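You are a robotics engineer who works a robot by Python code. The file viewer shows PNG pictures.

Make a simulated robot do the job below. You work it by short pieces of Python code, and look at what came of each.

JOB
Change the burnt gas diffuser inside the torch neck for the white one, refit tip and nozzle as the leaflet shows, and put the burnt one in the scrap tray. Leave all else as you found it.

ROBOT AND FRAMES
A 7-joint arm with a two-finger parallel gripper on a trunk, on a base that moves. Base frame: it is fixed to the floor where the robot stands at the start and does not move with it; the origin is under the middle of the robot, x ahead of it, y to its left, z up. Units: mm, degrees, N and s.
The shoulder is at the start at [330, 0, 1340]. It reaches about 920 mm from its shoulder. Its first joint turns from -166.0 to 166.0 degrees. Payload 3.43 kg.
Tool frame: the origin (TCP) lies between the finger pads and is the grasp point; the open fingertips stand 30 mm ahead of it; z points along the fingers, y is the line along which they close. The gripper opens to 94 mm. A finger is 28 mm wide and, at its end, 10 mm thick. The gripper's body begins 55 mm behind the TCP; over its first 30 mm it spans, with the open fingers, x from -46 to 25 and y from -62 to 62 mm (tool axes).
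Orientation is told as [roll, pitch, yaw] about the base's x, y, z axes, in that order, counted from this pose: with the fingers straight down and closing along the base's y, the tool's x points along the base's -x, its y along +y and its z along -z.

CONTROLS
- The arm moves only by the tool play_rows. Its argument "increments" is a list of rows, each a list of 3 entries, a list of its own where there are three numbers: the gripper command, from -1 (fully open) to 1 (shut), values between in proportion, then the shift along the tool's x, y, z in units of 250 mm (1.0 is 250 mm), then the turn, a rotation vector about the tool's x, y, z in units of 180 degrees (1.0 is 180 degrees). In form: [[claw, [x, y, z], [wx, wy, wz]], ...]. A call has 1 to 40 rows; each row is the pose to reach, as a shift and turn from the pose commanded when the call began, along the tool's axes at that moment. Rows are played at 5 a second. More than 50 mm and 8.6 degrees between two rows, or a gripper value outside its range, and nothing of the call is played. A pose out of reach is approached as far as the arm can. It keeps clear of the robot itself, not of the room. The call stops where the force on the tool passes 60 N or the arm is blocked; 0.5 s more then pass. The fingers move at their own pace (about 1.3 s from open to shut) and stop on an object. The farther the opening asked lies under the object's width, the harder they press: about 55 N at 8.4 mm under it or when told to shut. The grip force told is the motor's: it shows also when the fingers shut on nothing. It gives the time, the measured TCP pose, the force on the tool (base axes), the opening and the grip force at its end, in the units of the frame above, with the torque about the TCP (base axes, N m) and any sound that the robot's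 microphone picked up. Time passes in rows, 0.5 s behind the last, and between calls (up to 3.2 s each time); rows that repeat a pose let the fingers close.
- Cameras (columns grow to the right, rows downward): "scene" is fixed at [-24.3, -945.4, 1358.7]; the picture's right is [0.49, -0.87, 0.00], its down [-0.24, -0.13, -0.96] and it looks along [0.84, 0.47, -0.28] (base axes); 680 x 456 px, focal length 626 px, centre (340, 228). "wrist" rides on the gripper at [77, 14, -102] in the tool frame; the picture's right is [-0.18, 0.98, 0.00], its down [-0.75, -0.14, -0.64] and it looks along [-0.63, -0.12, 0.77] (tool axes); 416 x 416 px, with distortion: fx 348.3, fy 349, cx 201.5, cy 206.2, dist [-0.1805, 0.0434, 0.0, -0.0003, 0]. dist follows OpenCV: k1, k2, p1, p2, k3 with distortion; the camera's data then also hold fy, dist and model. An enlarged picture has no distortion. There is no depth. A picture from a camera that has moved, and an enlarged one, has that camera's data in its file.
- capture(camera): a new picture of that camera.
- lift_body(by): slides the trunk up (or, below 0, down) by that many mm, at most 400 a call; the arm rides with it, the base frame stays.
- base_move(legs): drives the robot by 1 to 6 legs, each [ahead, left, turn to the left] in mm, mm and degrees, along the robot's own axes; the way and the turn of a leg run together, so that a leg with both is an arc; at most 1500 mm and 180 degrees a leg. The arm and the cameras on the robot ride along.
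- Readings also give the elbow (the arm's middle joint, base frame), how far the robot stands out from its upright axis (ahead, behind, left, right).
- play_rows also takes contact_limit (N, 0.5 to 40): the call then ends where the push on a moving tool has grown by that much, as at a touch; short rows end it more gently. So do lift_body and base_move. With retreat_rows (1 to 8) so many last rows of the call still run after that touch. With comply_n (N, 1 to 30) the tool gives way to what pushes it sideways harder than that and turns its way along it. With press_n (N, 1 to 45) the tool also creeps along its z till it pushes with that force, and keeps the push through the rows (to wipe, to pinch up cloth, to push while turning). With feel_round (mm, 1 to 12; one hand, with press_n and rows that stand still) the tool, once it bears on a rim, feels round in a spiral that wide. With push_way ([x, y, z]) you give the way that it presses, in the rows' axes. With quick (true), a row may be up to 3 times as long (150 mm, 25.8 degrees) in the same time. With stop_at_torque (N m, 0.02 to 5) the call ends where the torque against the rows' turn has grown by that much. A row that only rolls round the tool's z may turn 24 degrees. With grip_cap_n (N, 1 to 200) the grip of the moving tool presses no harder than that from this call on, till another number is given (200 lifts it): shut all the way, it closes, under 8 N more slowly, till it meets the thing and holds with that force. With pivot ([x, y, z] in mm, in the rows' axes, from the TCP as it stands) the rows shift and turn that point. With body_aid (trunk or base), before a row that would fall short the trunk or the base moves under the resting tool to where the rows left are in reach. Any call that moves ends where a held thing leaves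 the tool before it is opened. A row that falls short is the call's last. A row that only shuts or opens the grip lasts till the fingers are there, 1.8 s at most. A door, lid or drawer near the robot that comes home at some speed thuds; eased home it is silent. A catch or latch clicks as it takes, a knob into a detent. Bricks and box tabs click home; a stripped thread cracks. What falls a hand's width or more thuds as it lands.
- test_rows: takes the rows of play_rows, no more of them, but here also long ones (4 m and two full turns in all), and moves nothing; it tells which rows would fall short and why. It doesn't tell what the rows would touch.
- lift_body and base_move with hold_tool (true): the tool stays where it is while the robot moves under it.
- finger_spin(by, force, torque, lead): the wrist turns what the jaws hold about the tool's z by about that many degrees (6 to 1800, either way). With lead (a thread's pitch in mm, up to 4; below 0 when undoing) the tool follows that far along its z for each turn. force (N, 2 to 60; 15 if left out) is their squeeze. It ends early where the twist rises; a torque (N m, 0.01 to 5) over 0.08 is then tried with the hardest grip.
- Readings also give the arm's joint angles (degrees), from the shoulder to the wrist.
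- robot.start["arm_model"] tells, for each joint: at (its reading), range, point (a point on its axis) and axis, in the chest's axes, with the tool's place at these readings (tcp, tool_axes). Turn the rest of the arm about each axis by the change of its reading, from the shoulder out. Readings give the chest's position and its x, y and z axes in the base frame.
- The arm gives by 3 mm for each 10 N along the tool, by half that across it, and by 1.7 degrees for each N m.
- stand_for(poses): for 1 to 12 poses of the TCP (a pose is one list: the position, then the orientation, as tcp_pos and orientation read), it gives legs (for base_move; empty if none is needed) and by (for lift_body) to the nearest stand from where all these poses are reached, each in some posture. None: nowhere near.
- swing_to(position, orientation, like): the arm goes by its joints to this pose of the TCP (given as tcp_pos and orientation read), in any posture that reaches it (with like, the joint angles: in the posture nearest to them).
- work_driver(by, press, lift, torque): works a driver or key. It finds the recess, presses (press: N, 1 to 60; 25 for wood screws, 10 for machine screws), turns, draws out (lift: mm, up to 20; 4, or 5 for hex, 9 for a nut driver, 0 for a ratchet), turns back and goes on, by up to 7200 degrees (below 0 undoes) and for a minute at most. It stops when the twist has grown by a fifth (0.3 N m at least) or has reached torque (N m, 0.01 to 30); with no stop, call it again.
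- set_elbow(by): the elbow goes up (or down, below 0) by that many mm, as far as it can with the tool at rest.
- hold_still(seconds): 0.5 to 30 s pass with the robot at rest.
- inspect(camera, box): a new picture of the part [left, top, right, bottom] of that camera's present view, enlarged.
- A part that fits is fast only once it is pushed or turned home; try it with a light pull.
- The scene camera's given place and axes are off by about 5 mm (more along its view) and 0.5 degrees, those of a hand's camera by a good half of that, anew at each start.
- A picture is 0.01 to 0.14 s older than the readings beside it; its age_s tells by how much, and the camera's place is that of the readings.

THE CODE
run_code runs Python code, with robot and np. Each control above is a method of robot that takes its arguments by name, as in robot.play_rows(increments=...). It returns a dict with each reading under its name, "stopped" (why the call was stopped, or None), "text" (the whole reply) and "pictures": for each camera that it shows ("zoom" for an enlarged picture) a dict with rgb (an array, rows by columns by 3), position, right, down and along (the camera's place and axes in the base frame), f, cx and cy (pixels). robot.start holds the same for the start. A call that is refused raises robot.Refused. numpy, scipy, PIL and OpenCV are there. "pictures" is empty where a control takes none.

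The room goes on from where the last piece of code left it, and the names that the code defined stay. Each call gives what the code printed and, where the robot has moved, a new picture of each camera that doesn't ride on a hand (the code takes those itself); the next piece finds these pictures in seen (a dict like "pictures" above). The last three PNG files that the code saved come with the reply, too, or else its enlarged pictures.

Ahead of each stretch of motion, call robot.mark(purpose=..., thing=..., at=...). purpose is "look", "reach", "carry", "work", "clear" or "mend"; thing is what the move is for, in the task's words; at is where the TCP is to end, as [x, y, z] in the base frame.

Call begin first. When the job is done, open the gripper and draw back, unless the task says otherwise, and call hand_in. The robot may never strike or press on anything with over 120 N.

Request:
begin()

```text
The code runs in /workdir/runs/start0.
t: 0.0
tcp_pos: [436.1, -395.8, 1281.3]
orientation: [-0.1, 0.0, 0.0]
wrist_force: [0.6, -0.6, 0.3]
moment: [0.03, -0.02, -0.03]
width: 93.9
grasp_force: 0.0
joint angles: [18.7, 107.3, 81.4, 105.6, -108.9, -93.3, -126.1]
elbow: [652.2, -149.9, 1456.5]
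trunk travel left (down, up): [-535.0, 75.0]
robot x, y, heading: [-3.0, 2.3, 0.1]
stands out: [731.0, 450.0, 290.0, 480.0]
chest position: [330.9, 1.1, 1340.4]
chest axes: [[1.0, 0.0, -0.0002], [0.0, 1.0, 0.0001], [0.0002, -0.0001, 1.0]]
at 0 s; pictures: scene
```

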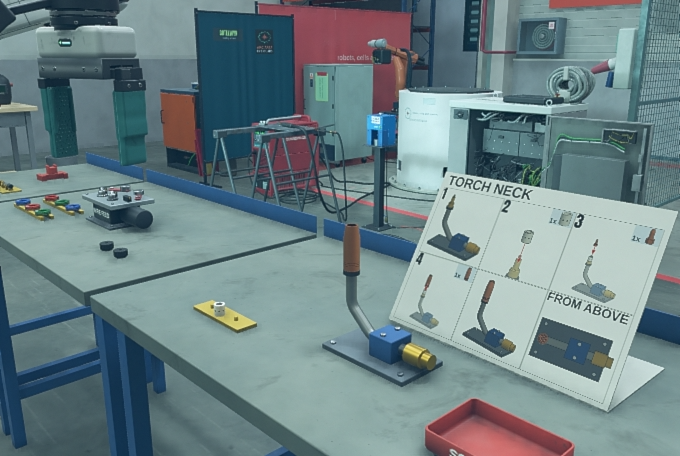

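```python
from PIL import Image
def save(p,n):
    Image.fromarray(np.asarray(p['rgb']).astype(np.uint8)).save(n)
print(robot.start.keys())
print(robot.start['arm_model'])
for i,b in enumerate([[385,165,680,415],[290,210,460,390],[180,280,270,345]]):
    r=robot.inspect(camera='scene',box=b)
    p=r['pictures']['zoom']; save(p,f'z{i}.png')
    print({k:v for k,v in p.items() if k!='rgb'},p['rgb'].shape)
```

```text
dict_keys(['stopped', 'text', 't', 'tcp_pos', 'orientation', 'wrist_force', 'moment', 'width', 'grasp_force', 'joint angles', 'elbow', 'trunk travel left (down, up)', 'robot x, y, heading', 'stands out', 'chest position', 'chest axes', 'pictures', 'arm_model'])
{'at': [18.66, 107.26, 81.43, 105.59, -108.93, -93.27, -126.12], 'range': [[-164.0, 164.0], [-66.0, 124.0], [-147.0, 147.0], [2.0, 147.0], [-164.0, 164.0], [-115.0, 115.0], [-172.0, 172.0]], 'point': [[-0.2, 0.1, 100.3], [-0.2, 0.1, 0.3], [100.5, -33.9, 33.3], [322.0, -147.9, 115.7], [289.1, -253.2, 133.9], [105.3, -395.5, 146.7], [105.3, -395.6, 76.7]], 'axis': [[0.0002, -0.0001, -1.0], [-0.32, -0.9474, 0.0], [0.9047, -0.3056, 0.2968], [0.2304, -0.2351, -0.9443], [-0.5883, -0.8066, 0.0572], [-0.8079, 0.5893, -0.0003], [0.0002, -0.0003, -1.0]], 'slides': [False, False, False, False, False, False, False], 'tcp': [105.3, -395.6, -58.3], 'tool_axes': [[-1.0, -0.0002, -0.0002], [-0.0002, 1.0, -0.0003], [0.0002, -0.0003, -1.0]]}
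{'position': array([ -24.3, -945.4, 1358.7]), 'right': array([ 0.4882, -0.8727,  0.    ]), 'down': array([-0.2406, -0.1346, -0.9612]), 'along': array([ 0.8389,  0.4693, -0.2757]), 'f': 1142.6, 'cx': 59.8, 'cy': 114.9, 'age_s': 0.111} (456, 680, 3)
{'position': array([ -24.3, -945.4, 1358.7]), 'right': array([ 0.4882, -0.8727,  0.    ]), 'down': array([-0.2406, -0.1346, -0.9612]), 'along': array([ 0.8389,  0.4693, -0.2757]), 'f': 1586.9, 'cx': 251.3, 'cy': 45.6, 'age_s': 0.111} (456, 680, 3)
{'position': array([ -24.3, -945.4, 1358.7]), 'right': array([ 0.4882, -0.8727,  0.    ]), 'down': array([-0.2406, -0.1346, -0.9612]), 'along': array([ 0.8389,  0.4693, -0.2757]), 'f': 4394.6, 'cx': 1146.8, 'cy': -364.8, 'age_s': 0.111} (456, 680, 3)
at 0 s; pictures: z0.png, z1.png, z2.png
```

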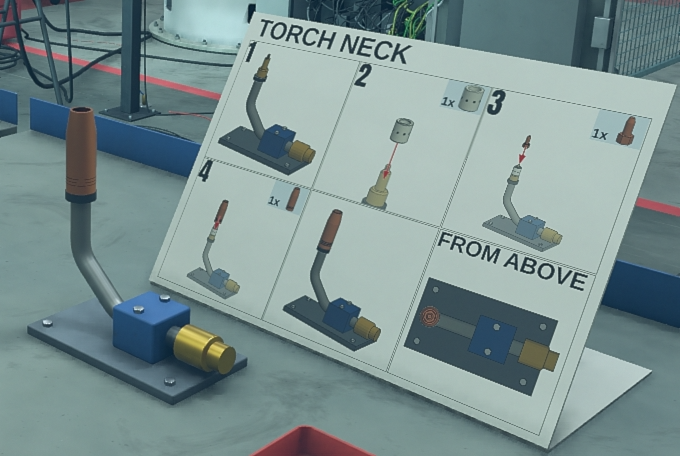

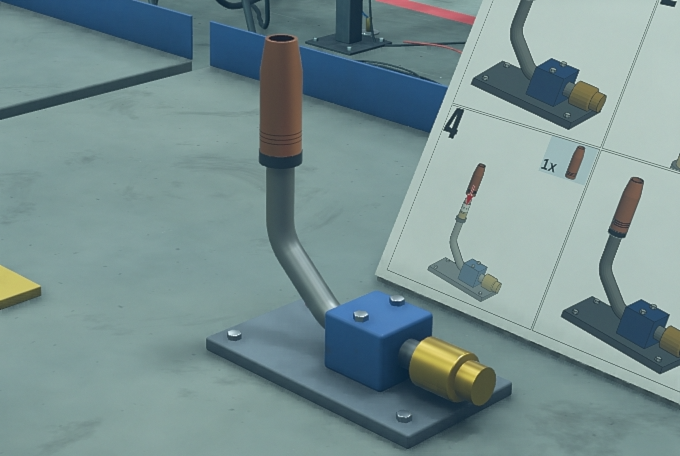

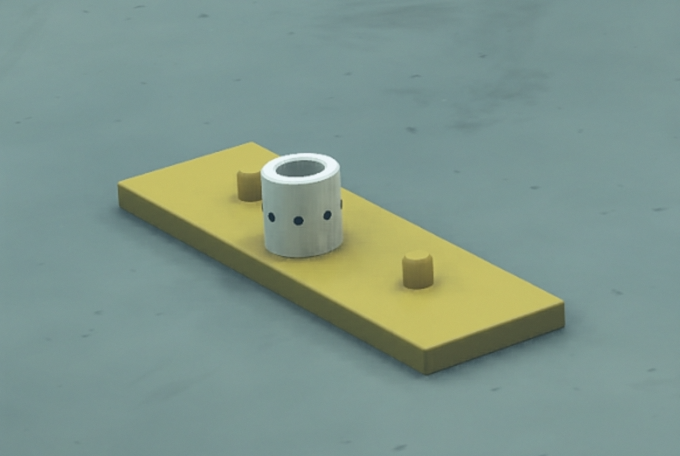

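```python
for i,b in enumerate([[420,185,500,265],[490,195,580,285],[560,210,670,320]]):
    r=robot.inspect(camera='scene',box=b)
    p=r['pictures']['zoom']; save(p,f'z{i}.png')
```

```text
at 0 s; pictures: z0.png, z1.png, z2.png
```

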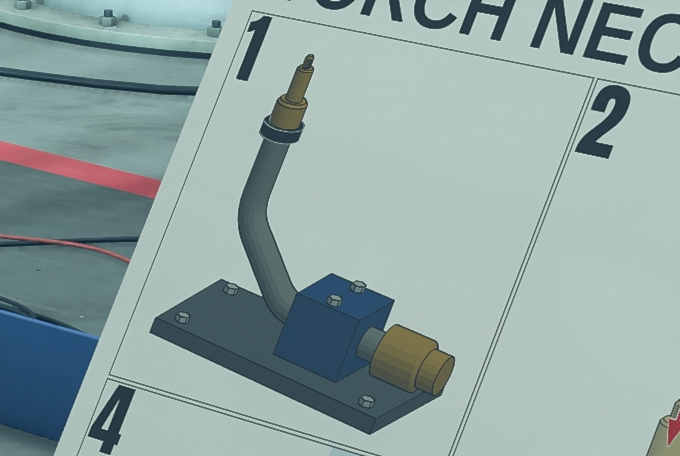

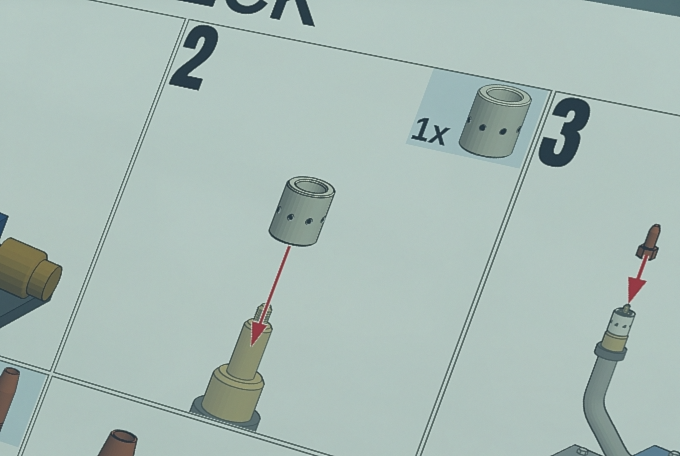

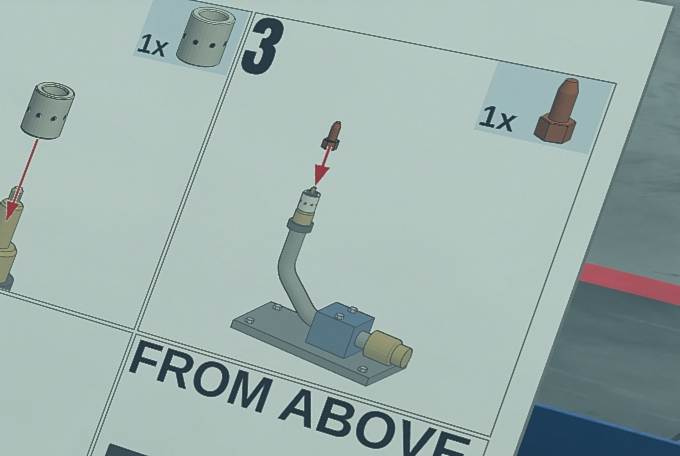

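```python
for i,b in enumerate([[395,250,535,365],[315,215,390,290]]):
    r=robot.inspect(camera='scene',box=b)
    p=r['pictures']['zoom']; save(p,f'z{i}.png')
    print({k:v for k,v in p.items() if k!='rgb'},p['rgb'].shape)
r=robot.capture(camera='wrist'); w0=r['pictures']['wrist']; save(w0,'w0.png'); print({k:v for k,v in w0.items() if k!='rgb'})
```

```text
{'position': array([ -24.3, -945.4, 1358.7]), 'right': array([ 0.4882, -0.8727,  0.    ]), 'down': array([-0.2406, -0.1346, -0.9612]), 'along': array([ 0.8389,  0.4693, -0.2757]), 'f': 2483.9, 'cx': -155.7, 'cy': -87.2, 'age_s': 0.111} (456, 680, 3)
{'position': array([ -24.3, -945.4, 1358.7]), 'right': array([ 0.4882, -0.8727,  0.    ]), 'down': array([-0.2406, -0.1346, -0.9612]), 'along': array([ 0.8389,  0.4693, -0.2757]), 'f': 3808.7, 'cx': 264.0, 'cy': 79.0, 'age_s': 0.111} (456, 680, 3)
{'position': array([ 358.2, -380.7, 1383.4]), 'right': array([ 1.831e-01,  9.830e-01, -6.000e-04]), 'down': array([ 0.7547, -0.1402,  0.6409]), 'along': array([ 0.63  , -0.1178, -0.7676]), 'f': 348.3, 'cx': 201.5, 'cy': 206.2, 'fy': 349.0, 'dist': array([-0.1805,  0.0434,  0.    , -0.0003,  0.    ]), 'model': 'radial', 'age_s': 0.122}
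at 0 s; pictures: z0.png, z1.png, w0.png
```

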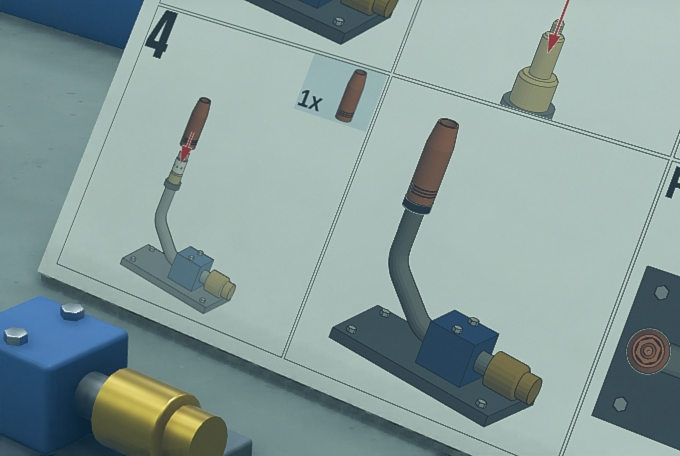

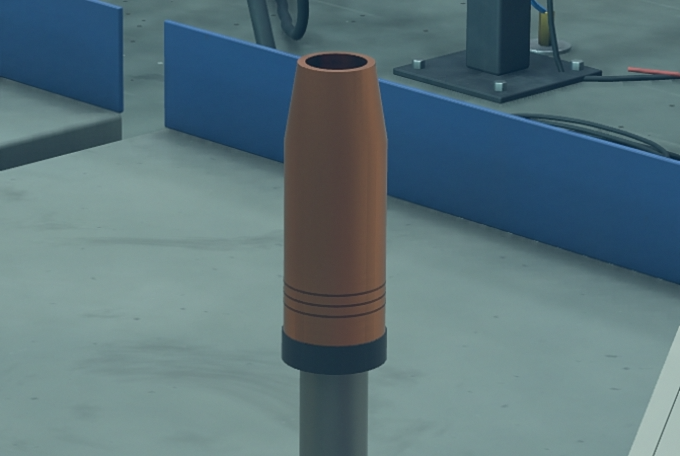

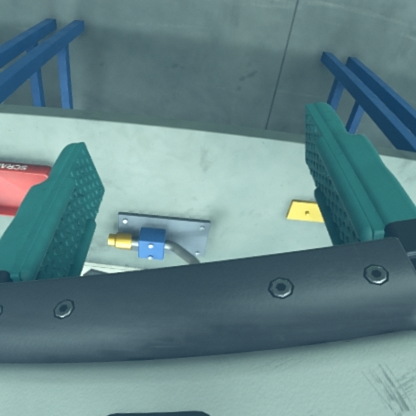

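```python
import cv2
def meta(p): return {k:v for k,v in p.items() if k!='rgb'}
def zoom(cam,b,n=None):
    p=robot.inspect(camera=cam,box=[float(x) for x in b])['pictures']['zoom']
    if n: save(p,n)
    return p
wa=zoom('wrist',[100,175,220,295],'wa.png'); print(meta(wa),wa['rgb'].shape)
wb=zoom('wrist',[270,175,340,245],'wb.png'); print(meta(wb))
sa=zoom('scene',[315,305,450,395],'sa.png'); print(meta(sa))
```

```text
{'position': array([ 358.2, -380.7, 1383.4]), 'right': array([ 1.831e-01,  9.830e-01, -6.000e-04]), 'down': array([ 0.7547, -0.1402,  0.6409]), 'along': array([ 0.63  , -0.1178, -0.7676]), 'f': 1176.6, 'cx': 352.5, 'cy': 107.5, 'age_s': 0.122} (416, 416, 3)
{'position': array([ 358.2, -380.7, 1383.4]), 'right': array([ 1.831e-01,  9.830e-01, -6.000e-04]), 'down': array([ 0.7547, -0.1402,  0.6409]), 'along': array([ 0.63  , -0.1178, -0.7676]), 'f': 1956.4, 'cx': -387.9, 'cy': 185.9, 'age_s': 0.122}
{'position': array([ -24.3, -945.4, 1358.7]), 'right': array([ 0.4882, -0.8727,  0.    ]), 'down': array([-0.2406, -0.1346, -0.9612]), 'along': array([ 0.8389,  0.4693, -0.2757]), 'f': 3155.3, 'cx': 125.9, 'cy': -386.5, 'age_s': 0.111}
at 0 s; pictures: wa.png, wb.png, sa.png
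```

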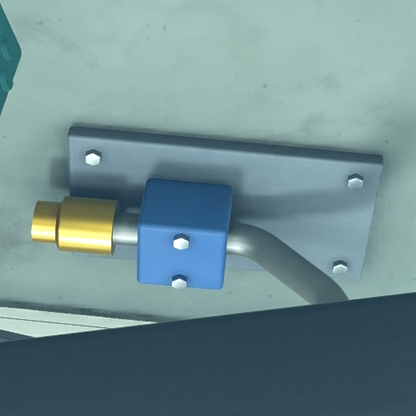

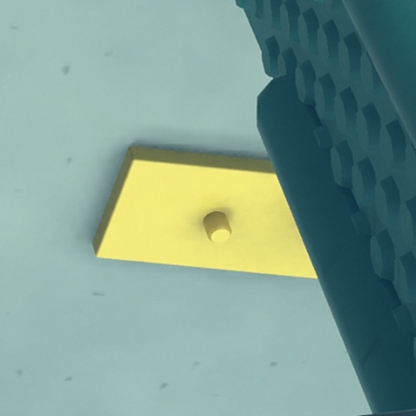

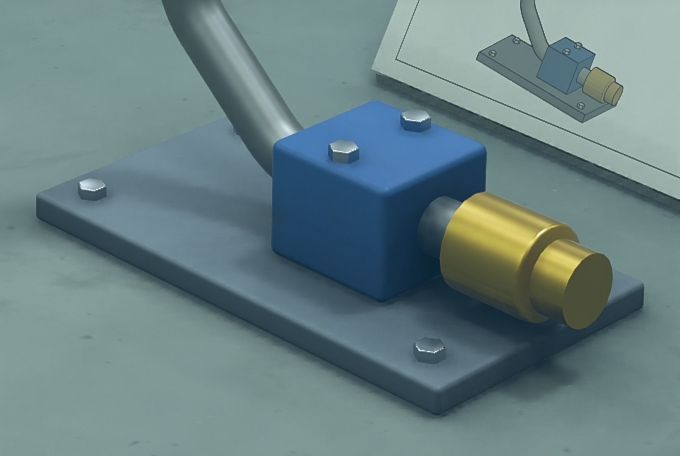

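```python
np.set_printoptions(precision=2,suppress=True)
def ray(p,u,v):
    d=np.array(p['along'])+np.array(p['right'])*(u-p['cx'])/p['f']+np.array(p['down'])*(v-p['cy'])/p.get('fy',p['f'])
    return np.array(p['position'],float),d/np.linalg.norm(d)
def tri(*rs):
    A=np.zeros((3,3));b=np.zeros(3)
    for o,d in rs:
        M=np.eye(3)-np.outer(d,d);A+=M;b+=M@o
    x=np.linalg.solve(A,b)
    return x,[round(float(np.linalg.norm(np.cross(x-o,d))),2) for o,d in rs]
def atz(r,z):
    o,d=r; return o+d*(z-o[2])/d[2]
def proj(p,X):
    q=np.array(X,float)-p['position']; z=q@p['along']
    x=q@p['right']/z;y=q@p['down']/z
    if 'dist' in p:
        k=p['dist'];r2=x*x+y*y;s=1+k[0]*r2+k[1]*r2*r2
        x,y=x*s+2*k[2]*x*y+k[3]*(r2+2*x*x),y*s+k[2]*(r2+2*y*y)+2*k[3]*x*y
    return np.array([p['cx']+p['f']*x,p['cy']+p.get('fy',p['f'])*y])
for n,a,b in [('bolt L',(92,185),(356,182)),('bolt R',(429,345),(93,158)),('blk near',(343,147),(181,244)),('blk far',(416,116),(179,284)),('corner L',(37,196),(383,164)),('corner R',(439,392),(69,135))]:
    print(n,*tri(ray(sa,*a),ray(wa,*b)))
sy=zoom('scene',[180,280,270,345])
print('peg',*tri(ray(sy,417,258),ray(wb,219,235)))
print('c1',*tri(ray(sy,426,349),ray(wb,133,159)))
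print('c2',*tri(ray(sy,564,301),ray(wb,97,257)))
sn=zoom('scene',[315,215,390,290])
```

```text
bolt L [ 819.95 -463.5   882.58] [4.49, 4.49]
bolt R [ 773.36 -607.67  883.85] [4.06, 4.06]
blk near [ 809.62 -561.1   924.28] [4.81, 4.81]
blk far [ 841.98 -571.6   924.09] [4.63, 4.63]
corner L [ 813.16 -446.2   877.43] [4.78, 4.78]
corner R [ 758.5  -617.83  878.28] [4.22, 4.22]
peg [ 820.88 -256.49  883.11] [5.84, 5.84]
c1 [ 789.39 -283.28  875.42] [5.22, 5.22]
c2 [ 830.93 -296.26  875.53] [5.53, 5.53]
at 0 s; pictures: 014_zoom.png, 015_zoom.png
```

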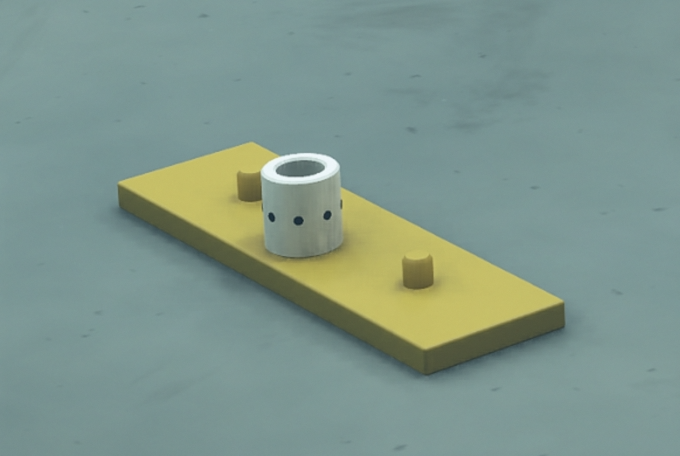

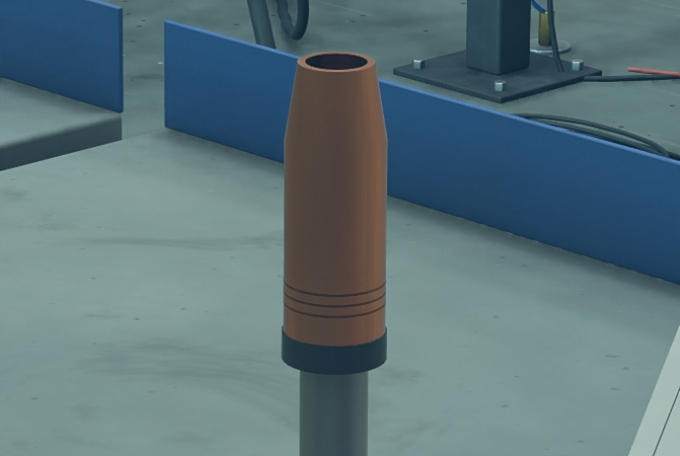

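```python
S=robot.start['pictures']['scene']; print(meta(S))
for n,uv in [('corner',(90,295)),('edge',(316,456)),('trayA',(473,399)),('trayB',(425,428)),('trayC',(575,445)),('leafL',(389,318)),('leafR',(609,411)),('leafback',(664,368)),('far',(325,237))]:
    print(n,atz(ray(S,*uv),870 if 'tray' not in n else 895))
c0=np.array([825.8,-566.3]);dv=np.array([.307,.952])
o,d=ray(sn,336,62)
t=np.linalg.solve(np.array([d[:2],-dv]).T,c0-o[:2]); top=o+d*t[0]; print(top,t)
for v in [62,145,333,360]:
    o,d=ray(sn,335,v); print(v,o+d*(top[0]-o[0])/d[0])
print('diff',atz(ray(sy,303,243),875.5),'peg1',atz(ray(sy,418,284),875.5),'peg3',atz(ray(sy,251,197),875.5))
print(robot.stand_for(poses=[[855,-475,1180,0,0,0],[855,-475,1030,0,0,0],[835,-215,905,0,0,0],[720,-740,920,0,0,0],[800,-370,910,0,0,0]]))
g=zoom('scene',[20,20,170,180],'g.png')
t_=zoom('scene',[400,370,600,456],'t.png')
wt=zoom('wrist',[0,130,110,240],'wt.png')
```

```text
{'position': array([ -24.3, -945.4, 1358.7]), 'right': array([ 0.49, -0.87,  0.  ]), 'down': array([-0.24, -0.13, -0.96]), 'along': array([ 0.84,  0.47, -0.28]), 'f': 626.4, 'cx': 340.0, 'cy': 228.0, 'age_s': 0.111}
corner [774.02  91.63 870.  ]
edge [ 548.04 -590.93  870.  ]
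trayA [ 731.34 -732.33  895.  ]
trayB [ 634.98 -700.33  895.  ]
trayC [ 690.81 -872.82  895.  ]
leafL [ 970.71 -494.62  870.  ]
leafR [ 834.76 -896.92  870.  ]
leafback [1009.48 -957.53  870.  ]
far [1366.21 -121.2   870.  ]
[ 854.93 -475.96 1077.69] [1035.56   94.89]
62 [ 854.93 -475.66 1077.65]
145 [ 854.93 -475.79 1054.08]
333 [ 854.93 -476.11  999.59]
360 [ 854.93 -476.16  991.64]
diff [ 817.48 -214.34  875.5 ] peg1 [ 811.58 -257.92  875.5 ] peg3 [ 834.77 -181.66  875.5 ]
{'stopped': None, 'text': 'legs: [[150.0, -300.0, 0.0]]\nby: 0.0', 'legs': [[150.0, -300.0, 0.0]], 'by': 0.0, 'pictures': {}}
at 0 s; pictures: scene, g.png, t.png, wt.png
```

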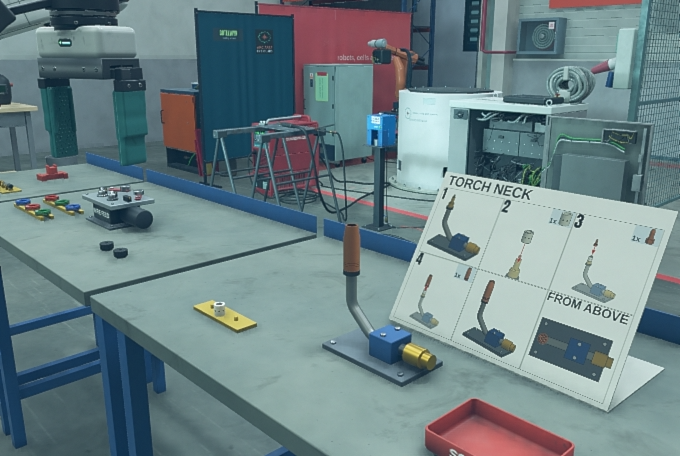

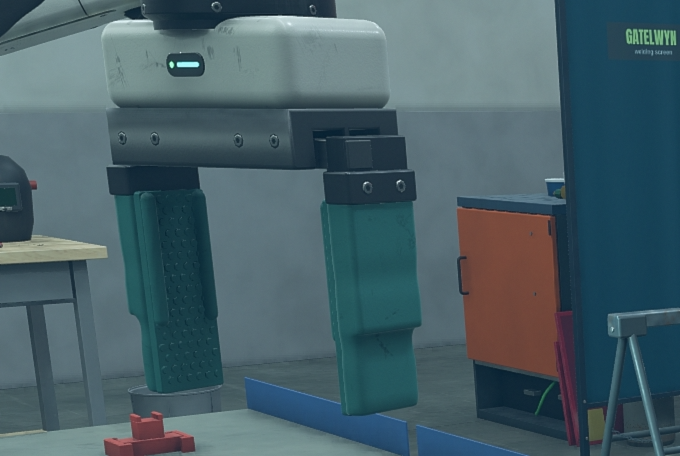

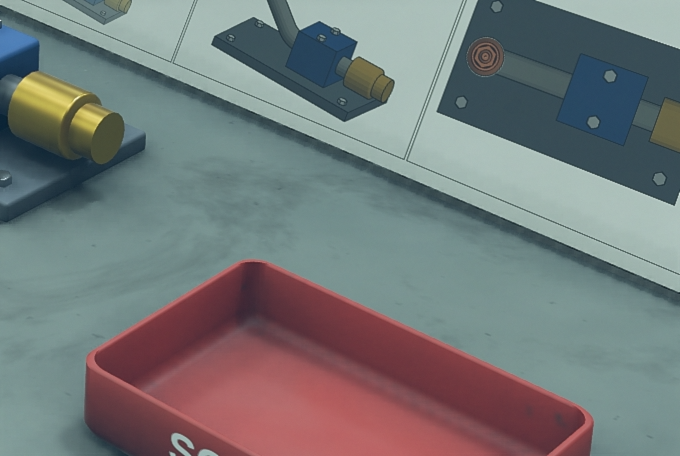

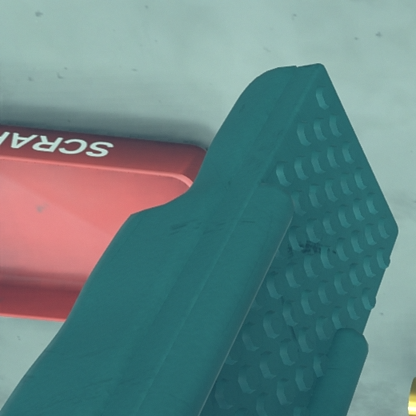

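```python
from scipy.spatial.transform import Rotation as Ro
R0=np.diag([-1.,1,-1])
def Rof(o): return Ro.from_euler('xyz',o,degrees=True).as_matrix()@R0
def oof(R): return Ro.from_matrix(R@R0).as_euler('xyz',degrees=True)
r=robot.capture(camera='wrist'); print(r['text']); print(r.keys())
P=np.array(robot.start['tcp_pos']);R=Rof(robot.start['orientation'])
from PIL import ImageDraw
def over(p,pts,n,s=1):
    im=Image.fromarray(np.asarray(p['rgb']).astype(np.uint8)); im=im.resize((im.width*s,im.height*s),Image.BICUBIC); d=ImageDraw.Draw(im)
    for X in pts:
        u,v=proj(p,X)*s; d.ellipse([u-1.5,v-1.5,u+1.5,v+1.5],fill=(255,0,0))
    im.save(n)
tips=[P+R@np.array([x,y,30]) for x in(-14,14) for y in(-57,-47,47,57)]
fl=zoom('wrist',[45,130,125,210]);fr=zoom('wrist',[280,90,360,170]);fs=zoom('scene',[40,110,155,185])
over(fl,tips,'a.png',2);over(fr,tips,'b.png',2);over(fs,tips,'c.png',2)
```

```text
taken
dict_keys(['stopped', 'text', 'taken', 'pictures'])
at 0 s; pictures: a.png, b.png, c.png
```

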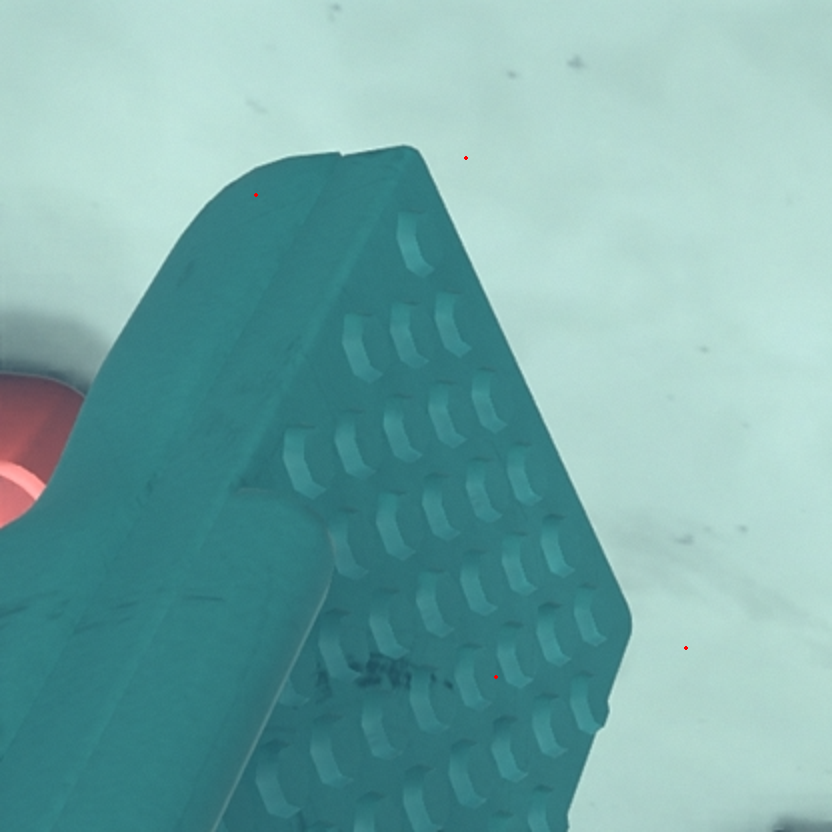

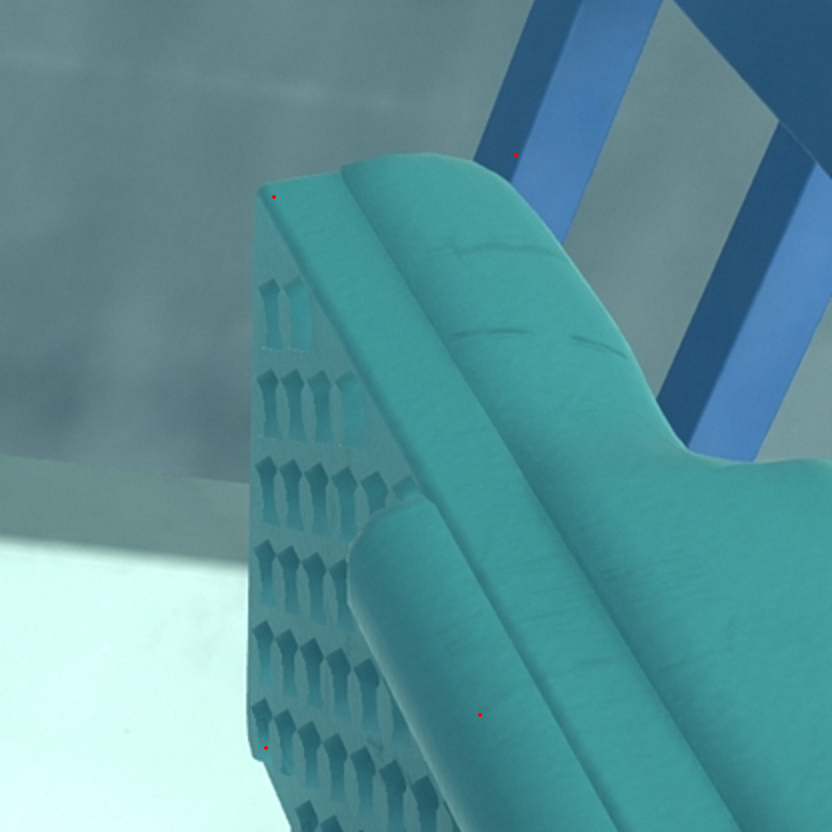

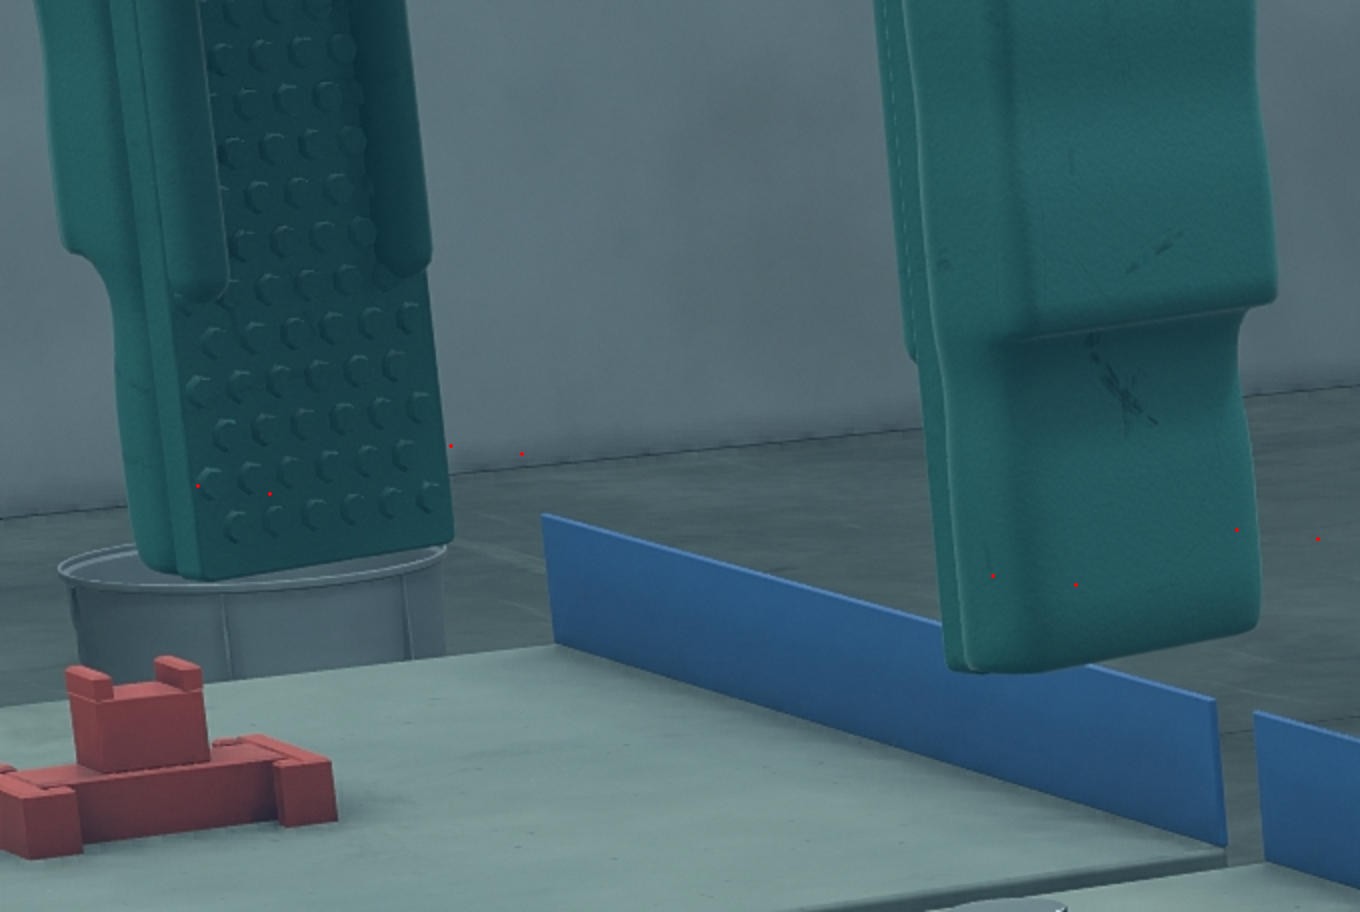

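```python
from scipy.optimize import least_squares
def cor(p,c):
    A=np.array([p['right'],p['down'],p['along']],float).T
    B=A@Ro.from_rotvec(np.radians(c[3:6])).as_matrix()
    q=dict(p); q['position']=np.array(p['position'],float)+A@c[:3]; q['right'],q['down'],q['along']=B.T
    return q
def isS(p): return abs(p['position'][0]+24.3)<.2 and abs(p['position'][1]+945.4)<.2
OBS=[] # (pic, name, u, v, sigma_px)
FOB=[] # finger corners (pic,P,R,half,sx,sy,u,v,sig)
PT={}
for n,a,b in [('boltL',(92,185),(356,182)),('boltR',(429,345),(93,158)),('blkN',(343,147),(181,244)),('blkF',(416,116),(179,284))]:
    OBS+=[(meta(sa),n,*a,2),(meta(wa),n,*b,1.5)];PT[n]=tri(ray(sa,*a),ray(wa,*b))[0]
for n,a,b in [('peg1',(417,258),(219,235)),('c1',(426,349),(133,159)),('c2',(564,301),(97,257))]:
    OBS+=[(meta(sy),n,*a,3),(meta(wb),n,*b,2)];PT[n]=tri(ray(sy,*a),ray(wb,*b))[0]
for p,sx,sy_,u,v in [(fl,1,-1,415,143),(fl,-1,-1,636,622),(fr,1,1,257,186),(fr,-1,1,247,757),(fs,1,1,203,583),(fs,-1,1,455,541),(fs,1,-1,948,669)]:
    FOB.append((meta(p),P.copy(),R.copy(),46.95,sx,sy_,u/2,v/2,3))
CS=np.zeros(6);CW=np.zeros(6)
def BA(verbose=True):
    global CS,CW,FG
    names=list(PT)
    def res(x,show=False):
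        cs,cw,fg=x[:6],x[6:12],x[12:15];X=dict(zip(names,x[15:].reshape(-1,3)))
        e=[cs/np.array([4,4,7,.45,.45,.45]),cw/np.array([2.5,2.5,3.5,.25,.25,.25]),(fg-[0,.5,0])/np.array([.3,.6,.3])]
        for p,n,u,v,s in OBS:
            d=proj(cor(p,cs if isS(p) else cw),X[n])-[u,v]; e.append(d/s)
            if show and np.abs(d/s).max()>1.5: print('  res',n,isS(p),d)
        for p,P_,R_,h,sx,sy_,u,v,s in FOB:
            d=proj(cor(p,cs if isS(p) else cw),P_+R_@np.array([sx*(14+fg[0]),sy_*(h+fg[1]),30+fg[2]]))-[u,v]; e.append(d/s)
            if show and np.abs(d/s).max()>1.5: print('  fres',sx,sy_,isS(p),d)
        return np.concatenate(e)
    x0=np.concatenate([CS,CW,np.zeros(3)]+[PT[n] for n in names])
    s=least_squares(res,x0,loss='soft_l1',f_scale=2.); x=s.x; res(x,True)
    sd=np.sqrt(np.diag(np.linalg.inv(s.jac.T@s.jac)))
    CS,CW,FG=x[:6],x[6:12],x[12:15]
    print('CS',CS,sd[:6]);print('CW',CW,sd[6:12]);print('FG',FG,'cost',s.cost)
    for i,n in enumerate(names):
        PT[n]=x[15+3*i:18+3*i]
        if verbose: print(n,PT[n],sd[15+3*i:18+3*i])
def C(p): return cor(p,CS if isS(p) else CW)
BA()
c0=(PT['blkN']+PT['blkF'])[:2]/2;dv=(PT['boltL']-PT['boltR'])[:2];dv/=np.linalg.norm(dv)
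o,d=ray(C(sn),336,62)
t=np.linalg.solve(np.array([d[:2],-dv]).T,c0-o[:2]); top=o+d*t[0]; print(top,t)
zt=PT['c1'][2]-6
for n,uv in [('corner',(90,295)),('edge',(316,456)),('trayA',(473,399)),('trayB',(425,428)),('trayC',(575,445)),('leafL',(389,318)),('leafR',(609,411))]:
    print(n,atz(ray(C(S),*uv),zt if 'tray' not in n else zt+25))
```

```text
fres -1 -1 False [0.54 5.61]
  fres -1 1 False [ 0.28 -8.54]
CS [ 1.24 -5.07  3.56  0.25  0.19  0.13] [2.7  2.93 6.18 0.25 0.23 0.21]
CW [ 1.64  0.23 -0.16 -0.11  0.04 -0.33] [0.7  0.68 1.36 0.21 0.23 0.15]
FG [0.01 0.84 0.02] cost 8.34949652607618
boltL [ 822.65 -463.19  888.96] [5.54 2.02 5.2 ]
boltR [ 776.82 -606.89  889.55] [4.79 2.55 4.98]
blkN [ 813.34 -560.38  929.46] [5.13 2.26 4.62]
blkF [ 846.15 -570.87  929.07] [5.59 2.39 4.78]
peg1 [ 820.67 -258.28  891.65] [6.2  3.11 5.62]
c1 [ 789.2  -284.95  884.15] [5.57 2.75 5.44]
c2 [ 831.43 -297.37  883.52] [6.21 2.75 5.65]
[ 857.09 -479.89 1087.55] [1029.35   89.99]
corner [786.97  94.96 878.15]
edge [ 554.18 -591.17  878.15]
trayA [ 736.47 -732.94  903.15]
trayB [ 640.19 -700.77  903.15]
trayC [ 694.61 -873.01  903.15]
leafL [ 979.46 -495.19  878.15]
leafR [ 838.83 -897.43  878.15]
at 0 s; pictures: none, as the robot has not moved
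```

```python
LOG=[]
def upd(r,show=True):
    global P,R,last
    last=r;P=np.array(r['tcp_pos'],float);R=Rof(r['orientation']);LOG.append({k:v for k,v in r.items() if k!='pictures'})
    if show: print(r['text'])
    return r
robot.mark(purpose='reach',thing='nozzle',at=[496,-656,1281])
upd(robot.base_move(legs=[[60,-260,0]]))
w1=robot.capture(camera='wrist')['pictures']['wrist'];save(w1,'w1.png')
```

```text
t: 2.1
tcp_pos: [495.7, -660.1, 1280.8]
orientation: [-0.1, 0.0, 0.0]
wrist_force: [-0.3, -0.5, -0.3]
moment: [0.02, 0.0, -0.02]
width: 93.9
grasp_force: 0.1
joint angles: [18.7, 107.3, 81.4, 105.6, -108.9, -93.3, -126.1]
elbow: [710.3, -411.8, 1454.8]
trunk travel left (down, up): [-535.0, 75.0]
robot x, y, heading: [59.5, -263.5, 0.3]
stands out: [731.0, 450.0, 324.0, 480.0]
chest position: [390.5, -264.4, 1339.9]
chest axes: [[1.0, -0.0001, -0.0002], [0.0001, 1.0, 0.0003], [0.0002, -0.0003, 1.0]]
at 2 s; pictures: scene, w1.png
```

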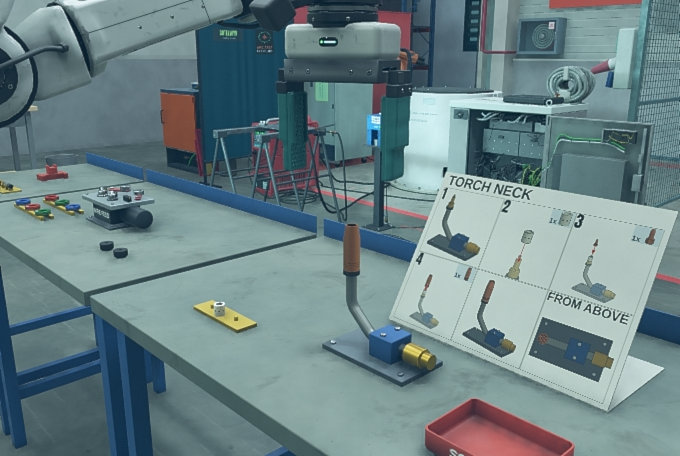

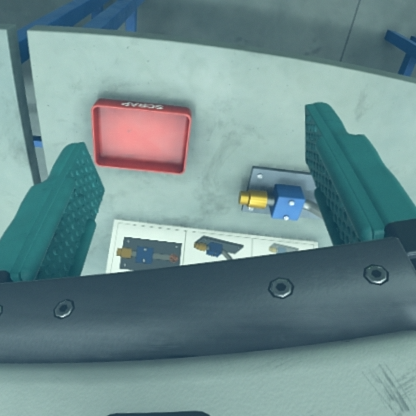

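```python
def tipsnow(w=None):
    h=(last['width'] if w is None else w)/2+FG[1]
    return [P+R@np.array([x,y,30]) for x in(-14,14) for y in(-h,h)]
fs1=zoom('scene',[275,115,415,205]);over(C(fs1),tipsnow(),'a.png',2)
w1a=zoom('wrist',[235,155,320,240]);over(C(w1a),PT.values(),'b.png',2)
w1b=zoom('wrist',[85,85,205,205]);over(C(w1b),[],'c.png',2)
```

```text
at 2 s; pictures: a.png, b.png, c.png
```

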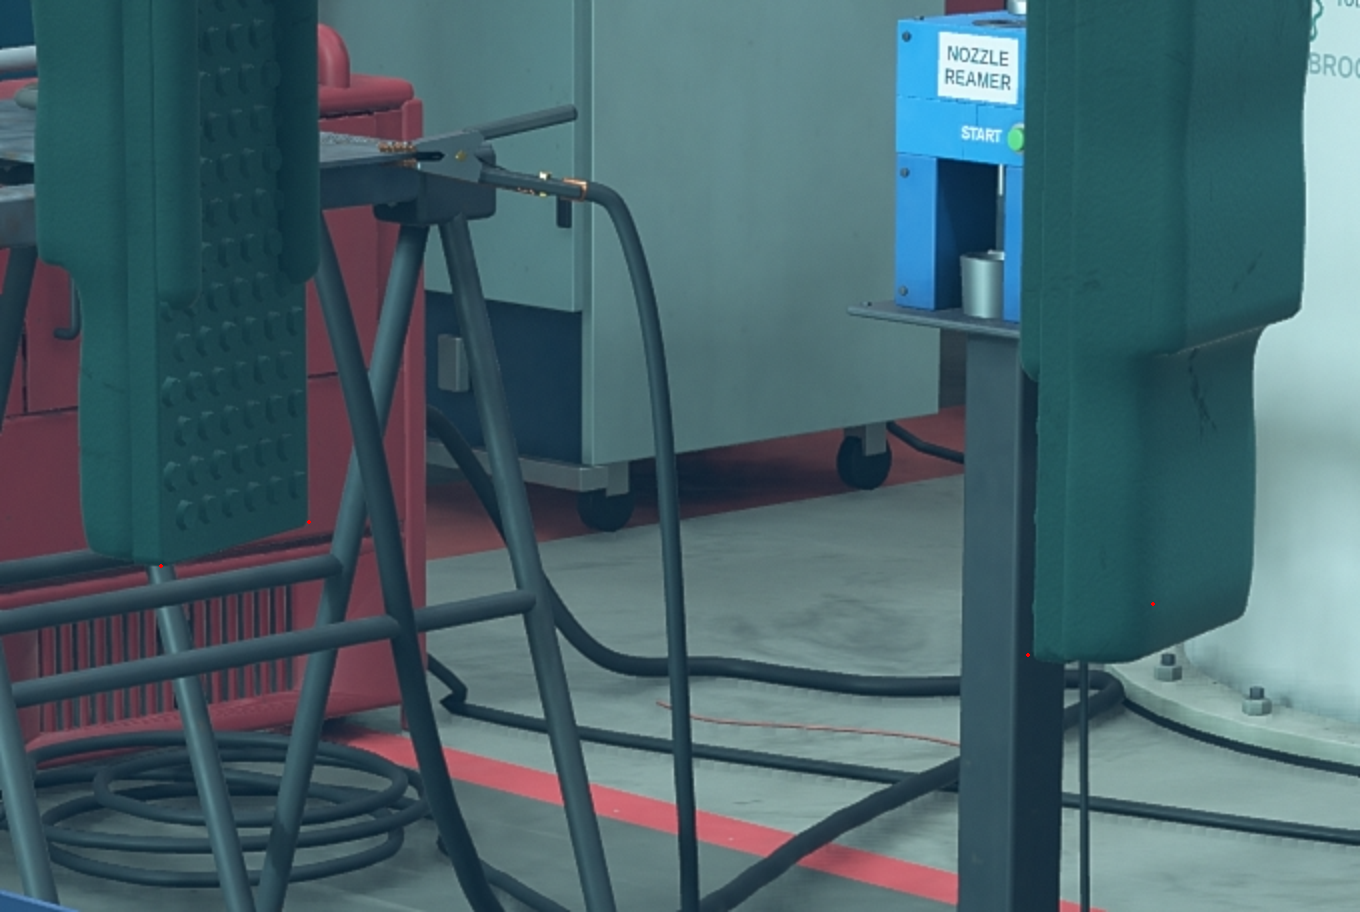

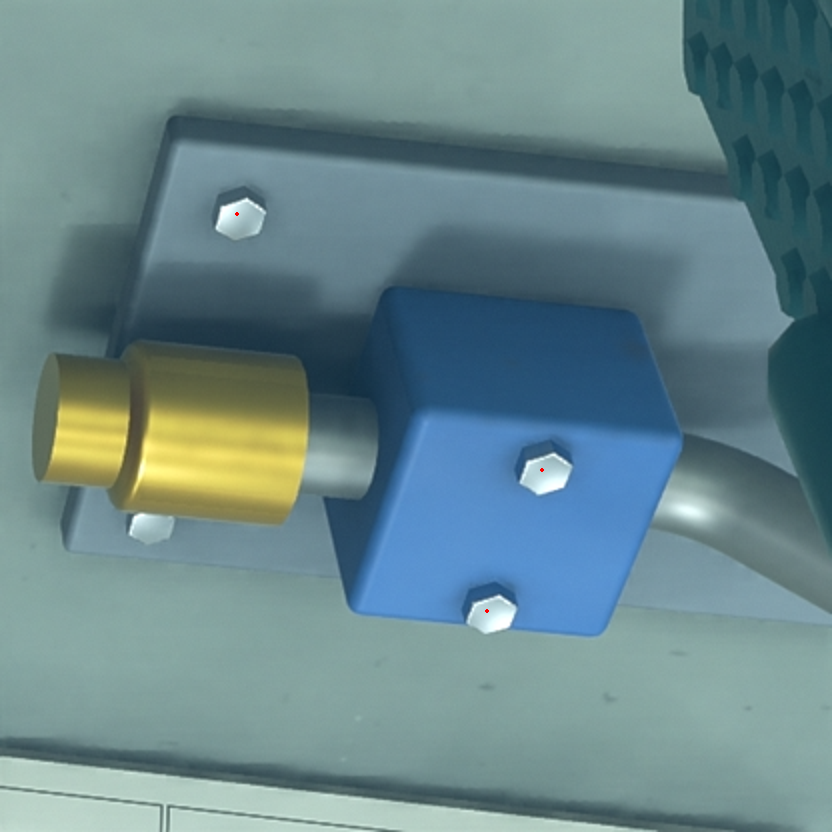

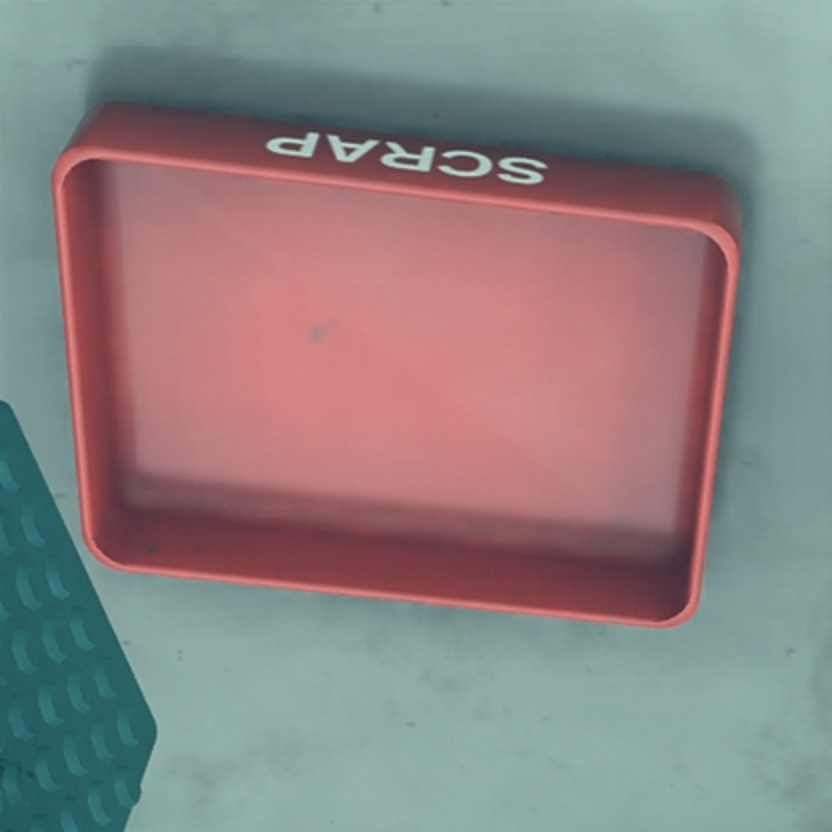

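```python
for n,u,v in [('boltR',240,218),('blkN',545,474),('blkF',491,614)]: OBS.append((meta(w1a),n,u/2,v/2,1.5))
for sx,sy_,u,v in [(1,1,161,567),(-1,1,307,524),(1,-1,1033,657)]: FOB.append((meta(fs1),P.copy(),R.copy(),46.95,sx,sy_,u/2,v/2,3))
BA()
c0=(PT['blkN']+PT['blkF'])[:2]/2;dv=(PT['boltL']-PT['boltR'])[:2];dv/=np.linalg.norm(dv)
o,d=ray(C(sn),336,62)
t=np.linalg.solve(np.array([d[:2],-dv]).T,c0-o[:2]); top=o+d*t[0]; print(top,t)
def claw(w): return float(np.clip(1-w/47.,-1,1))
CP,CR,CG=P.copy(),R.copy(),-1.0   # commanded pose as tracked
def mkrows(poses):
    return [[float(g),(CR.T@(np.array(p)-CP)/250).tolist(),(Ro.from_matrix(CR.T@Rm).as_rotvec()/np.pi).tolist()] for p,Rm,g in poses]
def path(pts,ori=None,g=None,step=40,rad=40,gspan=(0,1),rspan=(0,1),nmin=2):
    W=[CP]+[np.array(p,float) for p in pts];D=[W[0]]
    for i in range(1,len(W)-1):
        a,b,c=W[i-1],W[i],W[i+1];la,lc=np.linalg.norm(a-b),np.linalg.norm(c-b)
        r_=rad[i-1] if hasattr(rad,'__len__') else rad
        p0=b+(a-b)/la*min(r_,la/2 if i>1 else la);p2=b+(c-b)/lc*min(r_,lc/2 if i<len(W)-2 else lc)
        D+=[(1-t)**2*p0+2*t*(1-t)*b+t*t*p2 for t in np.linspace(0,1,15)]
    D.append(W[-1]);D=np.array(D);s=np.r_[0,np.cumsum(np.linalg.norm(np.diff(D,axis=0),axis=1)+1e-9)]
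    rv=Ro.from_matrix(CR.T@(CR if ori is None else Rof(ori))).as_rotvec();g=CG if g is None else g
    for n in range(nmin,41):
        t=np.arange(1,n+1)/n;u=0.25*t+0.75*(3*t*t-2*t**3)
        ur=np.clip((u-rspan[0])/(rspan[1]-rspan[0]),0,1);ug=np.clip((u-gspan[0])/(gspan[1]-gspan[0]),0,1)
        if np.diff(np.r_[0,u]).max()*s[-1]<=step and np.diff(np.r_[0,ur]).max()*np.degrees(np.linalg.norm(rv))<=8: break
    return [(np.array([np.interp(a*s[-1],s,D[:,k]) for k in range(3)]),CR@Ro.from_rotvec(rv*b).as_matrix(),CG+(g-CG)*c) for a,b,c in zip(u,ur,ug)]
def play(poses,**kw):
    global CP,CR,CG
    r=upd(robot.play_rows(increments=mkrows(poses),**kw))
    CP,CR,CG=np.array(poses[-1][0],float),poses[-1][1].copy(),poses[-1][2]
    print('cmd',CP,oof(CR),'stopped',r['stopped'])
    if r['stopped'] or 'press_n' in kw or 'comply_n' in kw: CP,CR=P.copy(),R.copy()
    return r
YAW=-62
ps=path([[top[0]-20,top[1]-10,1215],[top[0],top[1],1150]],[0,0,YAW],claw(50),step=45,rad=60)
print(robot.test_rows(increments=mkrows(ps))['text'])
robot.mark(purpose='reach',thing='nozzle',at=[float(top[0]),float(top[1]),1150])
play(ps)
w2=robot.capture(camera='wrist')['pictures']['wrist'];over(C(w2),[top]+list(PT.values())+tipsnow(),'w2.png',2)
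```

```text
fres -1 -1 False [-0.01  4.57]
  fres -1 1 False [ 0.29 -7.95]
CS [ 2.02 -4.85  4.63  0.3   0.1   0.06] [1.65 2.15 1.56 0.2  0.15 0.1 ]
CW [ 1.71  0.23 -0.5  -0.13  0.03 -0.43] [0.56 0.6  1.02 0.19 0.18 0.11]
FG [0.02 0.95 0.02] cost 9.267283007832791
boltL [ 821.93 -462.99  890.19] [2.2  1.68 2.08]
boltR [ 776.78 -606.55  890.74] [1.84 1.46 1.85]
blkN [ 813.09 -559.98  930.59] [1.83 1.5  1.88]
blkF [ 845.78 -570.26  930.25] [1.97 1.56 2.01]
peg1 [ 819.55 -258.44  892.8 ] [2.38 2.01 2.32]
c1 [ 788.23 -285.1   885.27] [2.23 1.87 2.19]
c2 [ 830.36 -297.46  884.71] [2.38 1.93 2.31]
[ 856.39 -479.43 1088.38] [1027.65   89.83]
every row is in reach
t: 5.9
tcp_pos: [857.4, -477.7, 1150.2]
orientation: [-0.1, 0.2, -62.0]
wrist_force: [-0.8, -0.3, 0.5]
moment: [-0.01, -0.01, 0.04]
width: 50.4
grasp_force: 0.0
joint angles: [-20.9, 87.9, 84.9, 87.3, -87.8, -95.1, -4.2]
elbow: [748.0, -166.7, 1329.4]
joints allow a turn about the tool's z of: [170.0, -170.0]
trunk travel left (down, up): [-535.0, 75.0]
robot x, y, heading: [59.4, -263.3, 0.3]
stands out: [903.0, 450.0, 324.0, 323.0]
chest position: [388.9, -264.2, 1338.5]
chest axes: [[1.0, 0.0, -0.0002], [0.0, 1.0, 0.0], [0.0002, 0.0, 1.0]]
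cmd [ 856.39 -479.43 1150.  ] [  0.   0. -62.] stopped None
at 6 s; pictures: scene, w2.png
```

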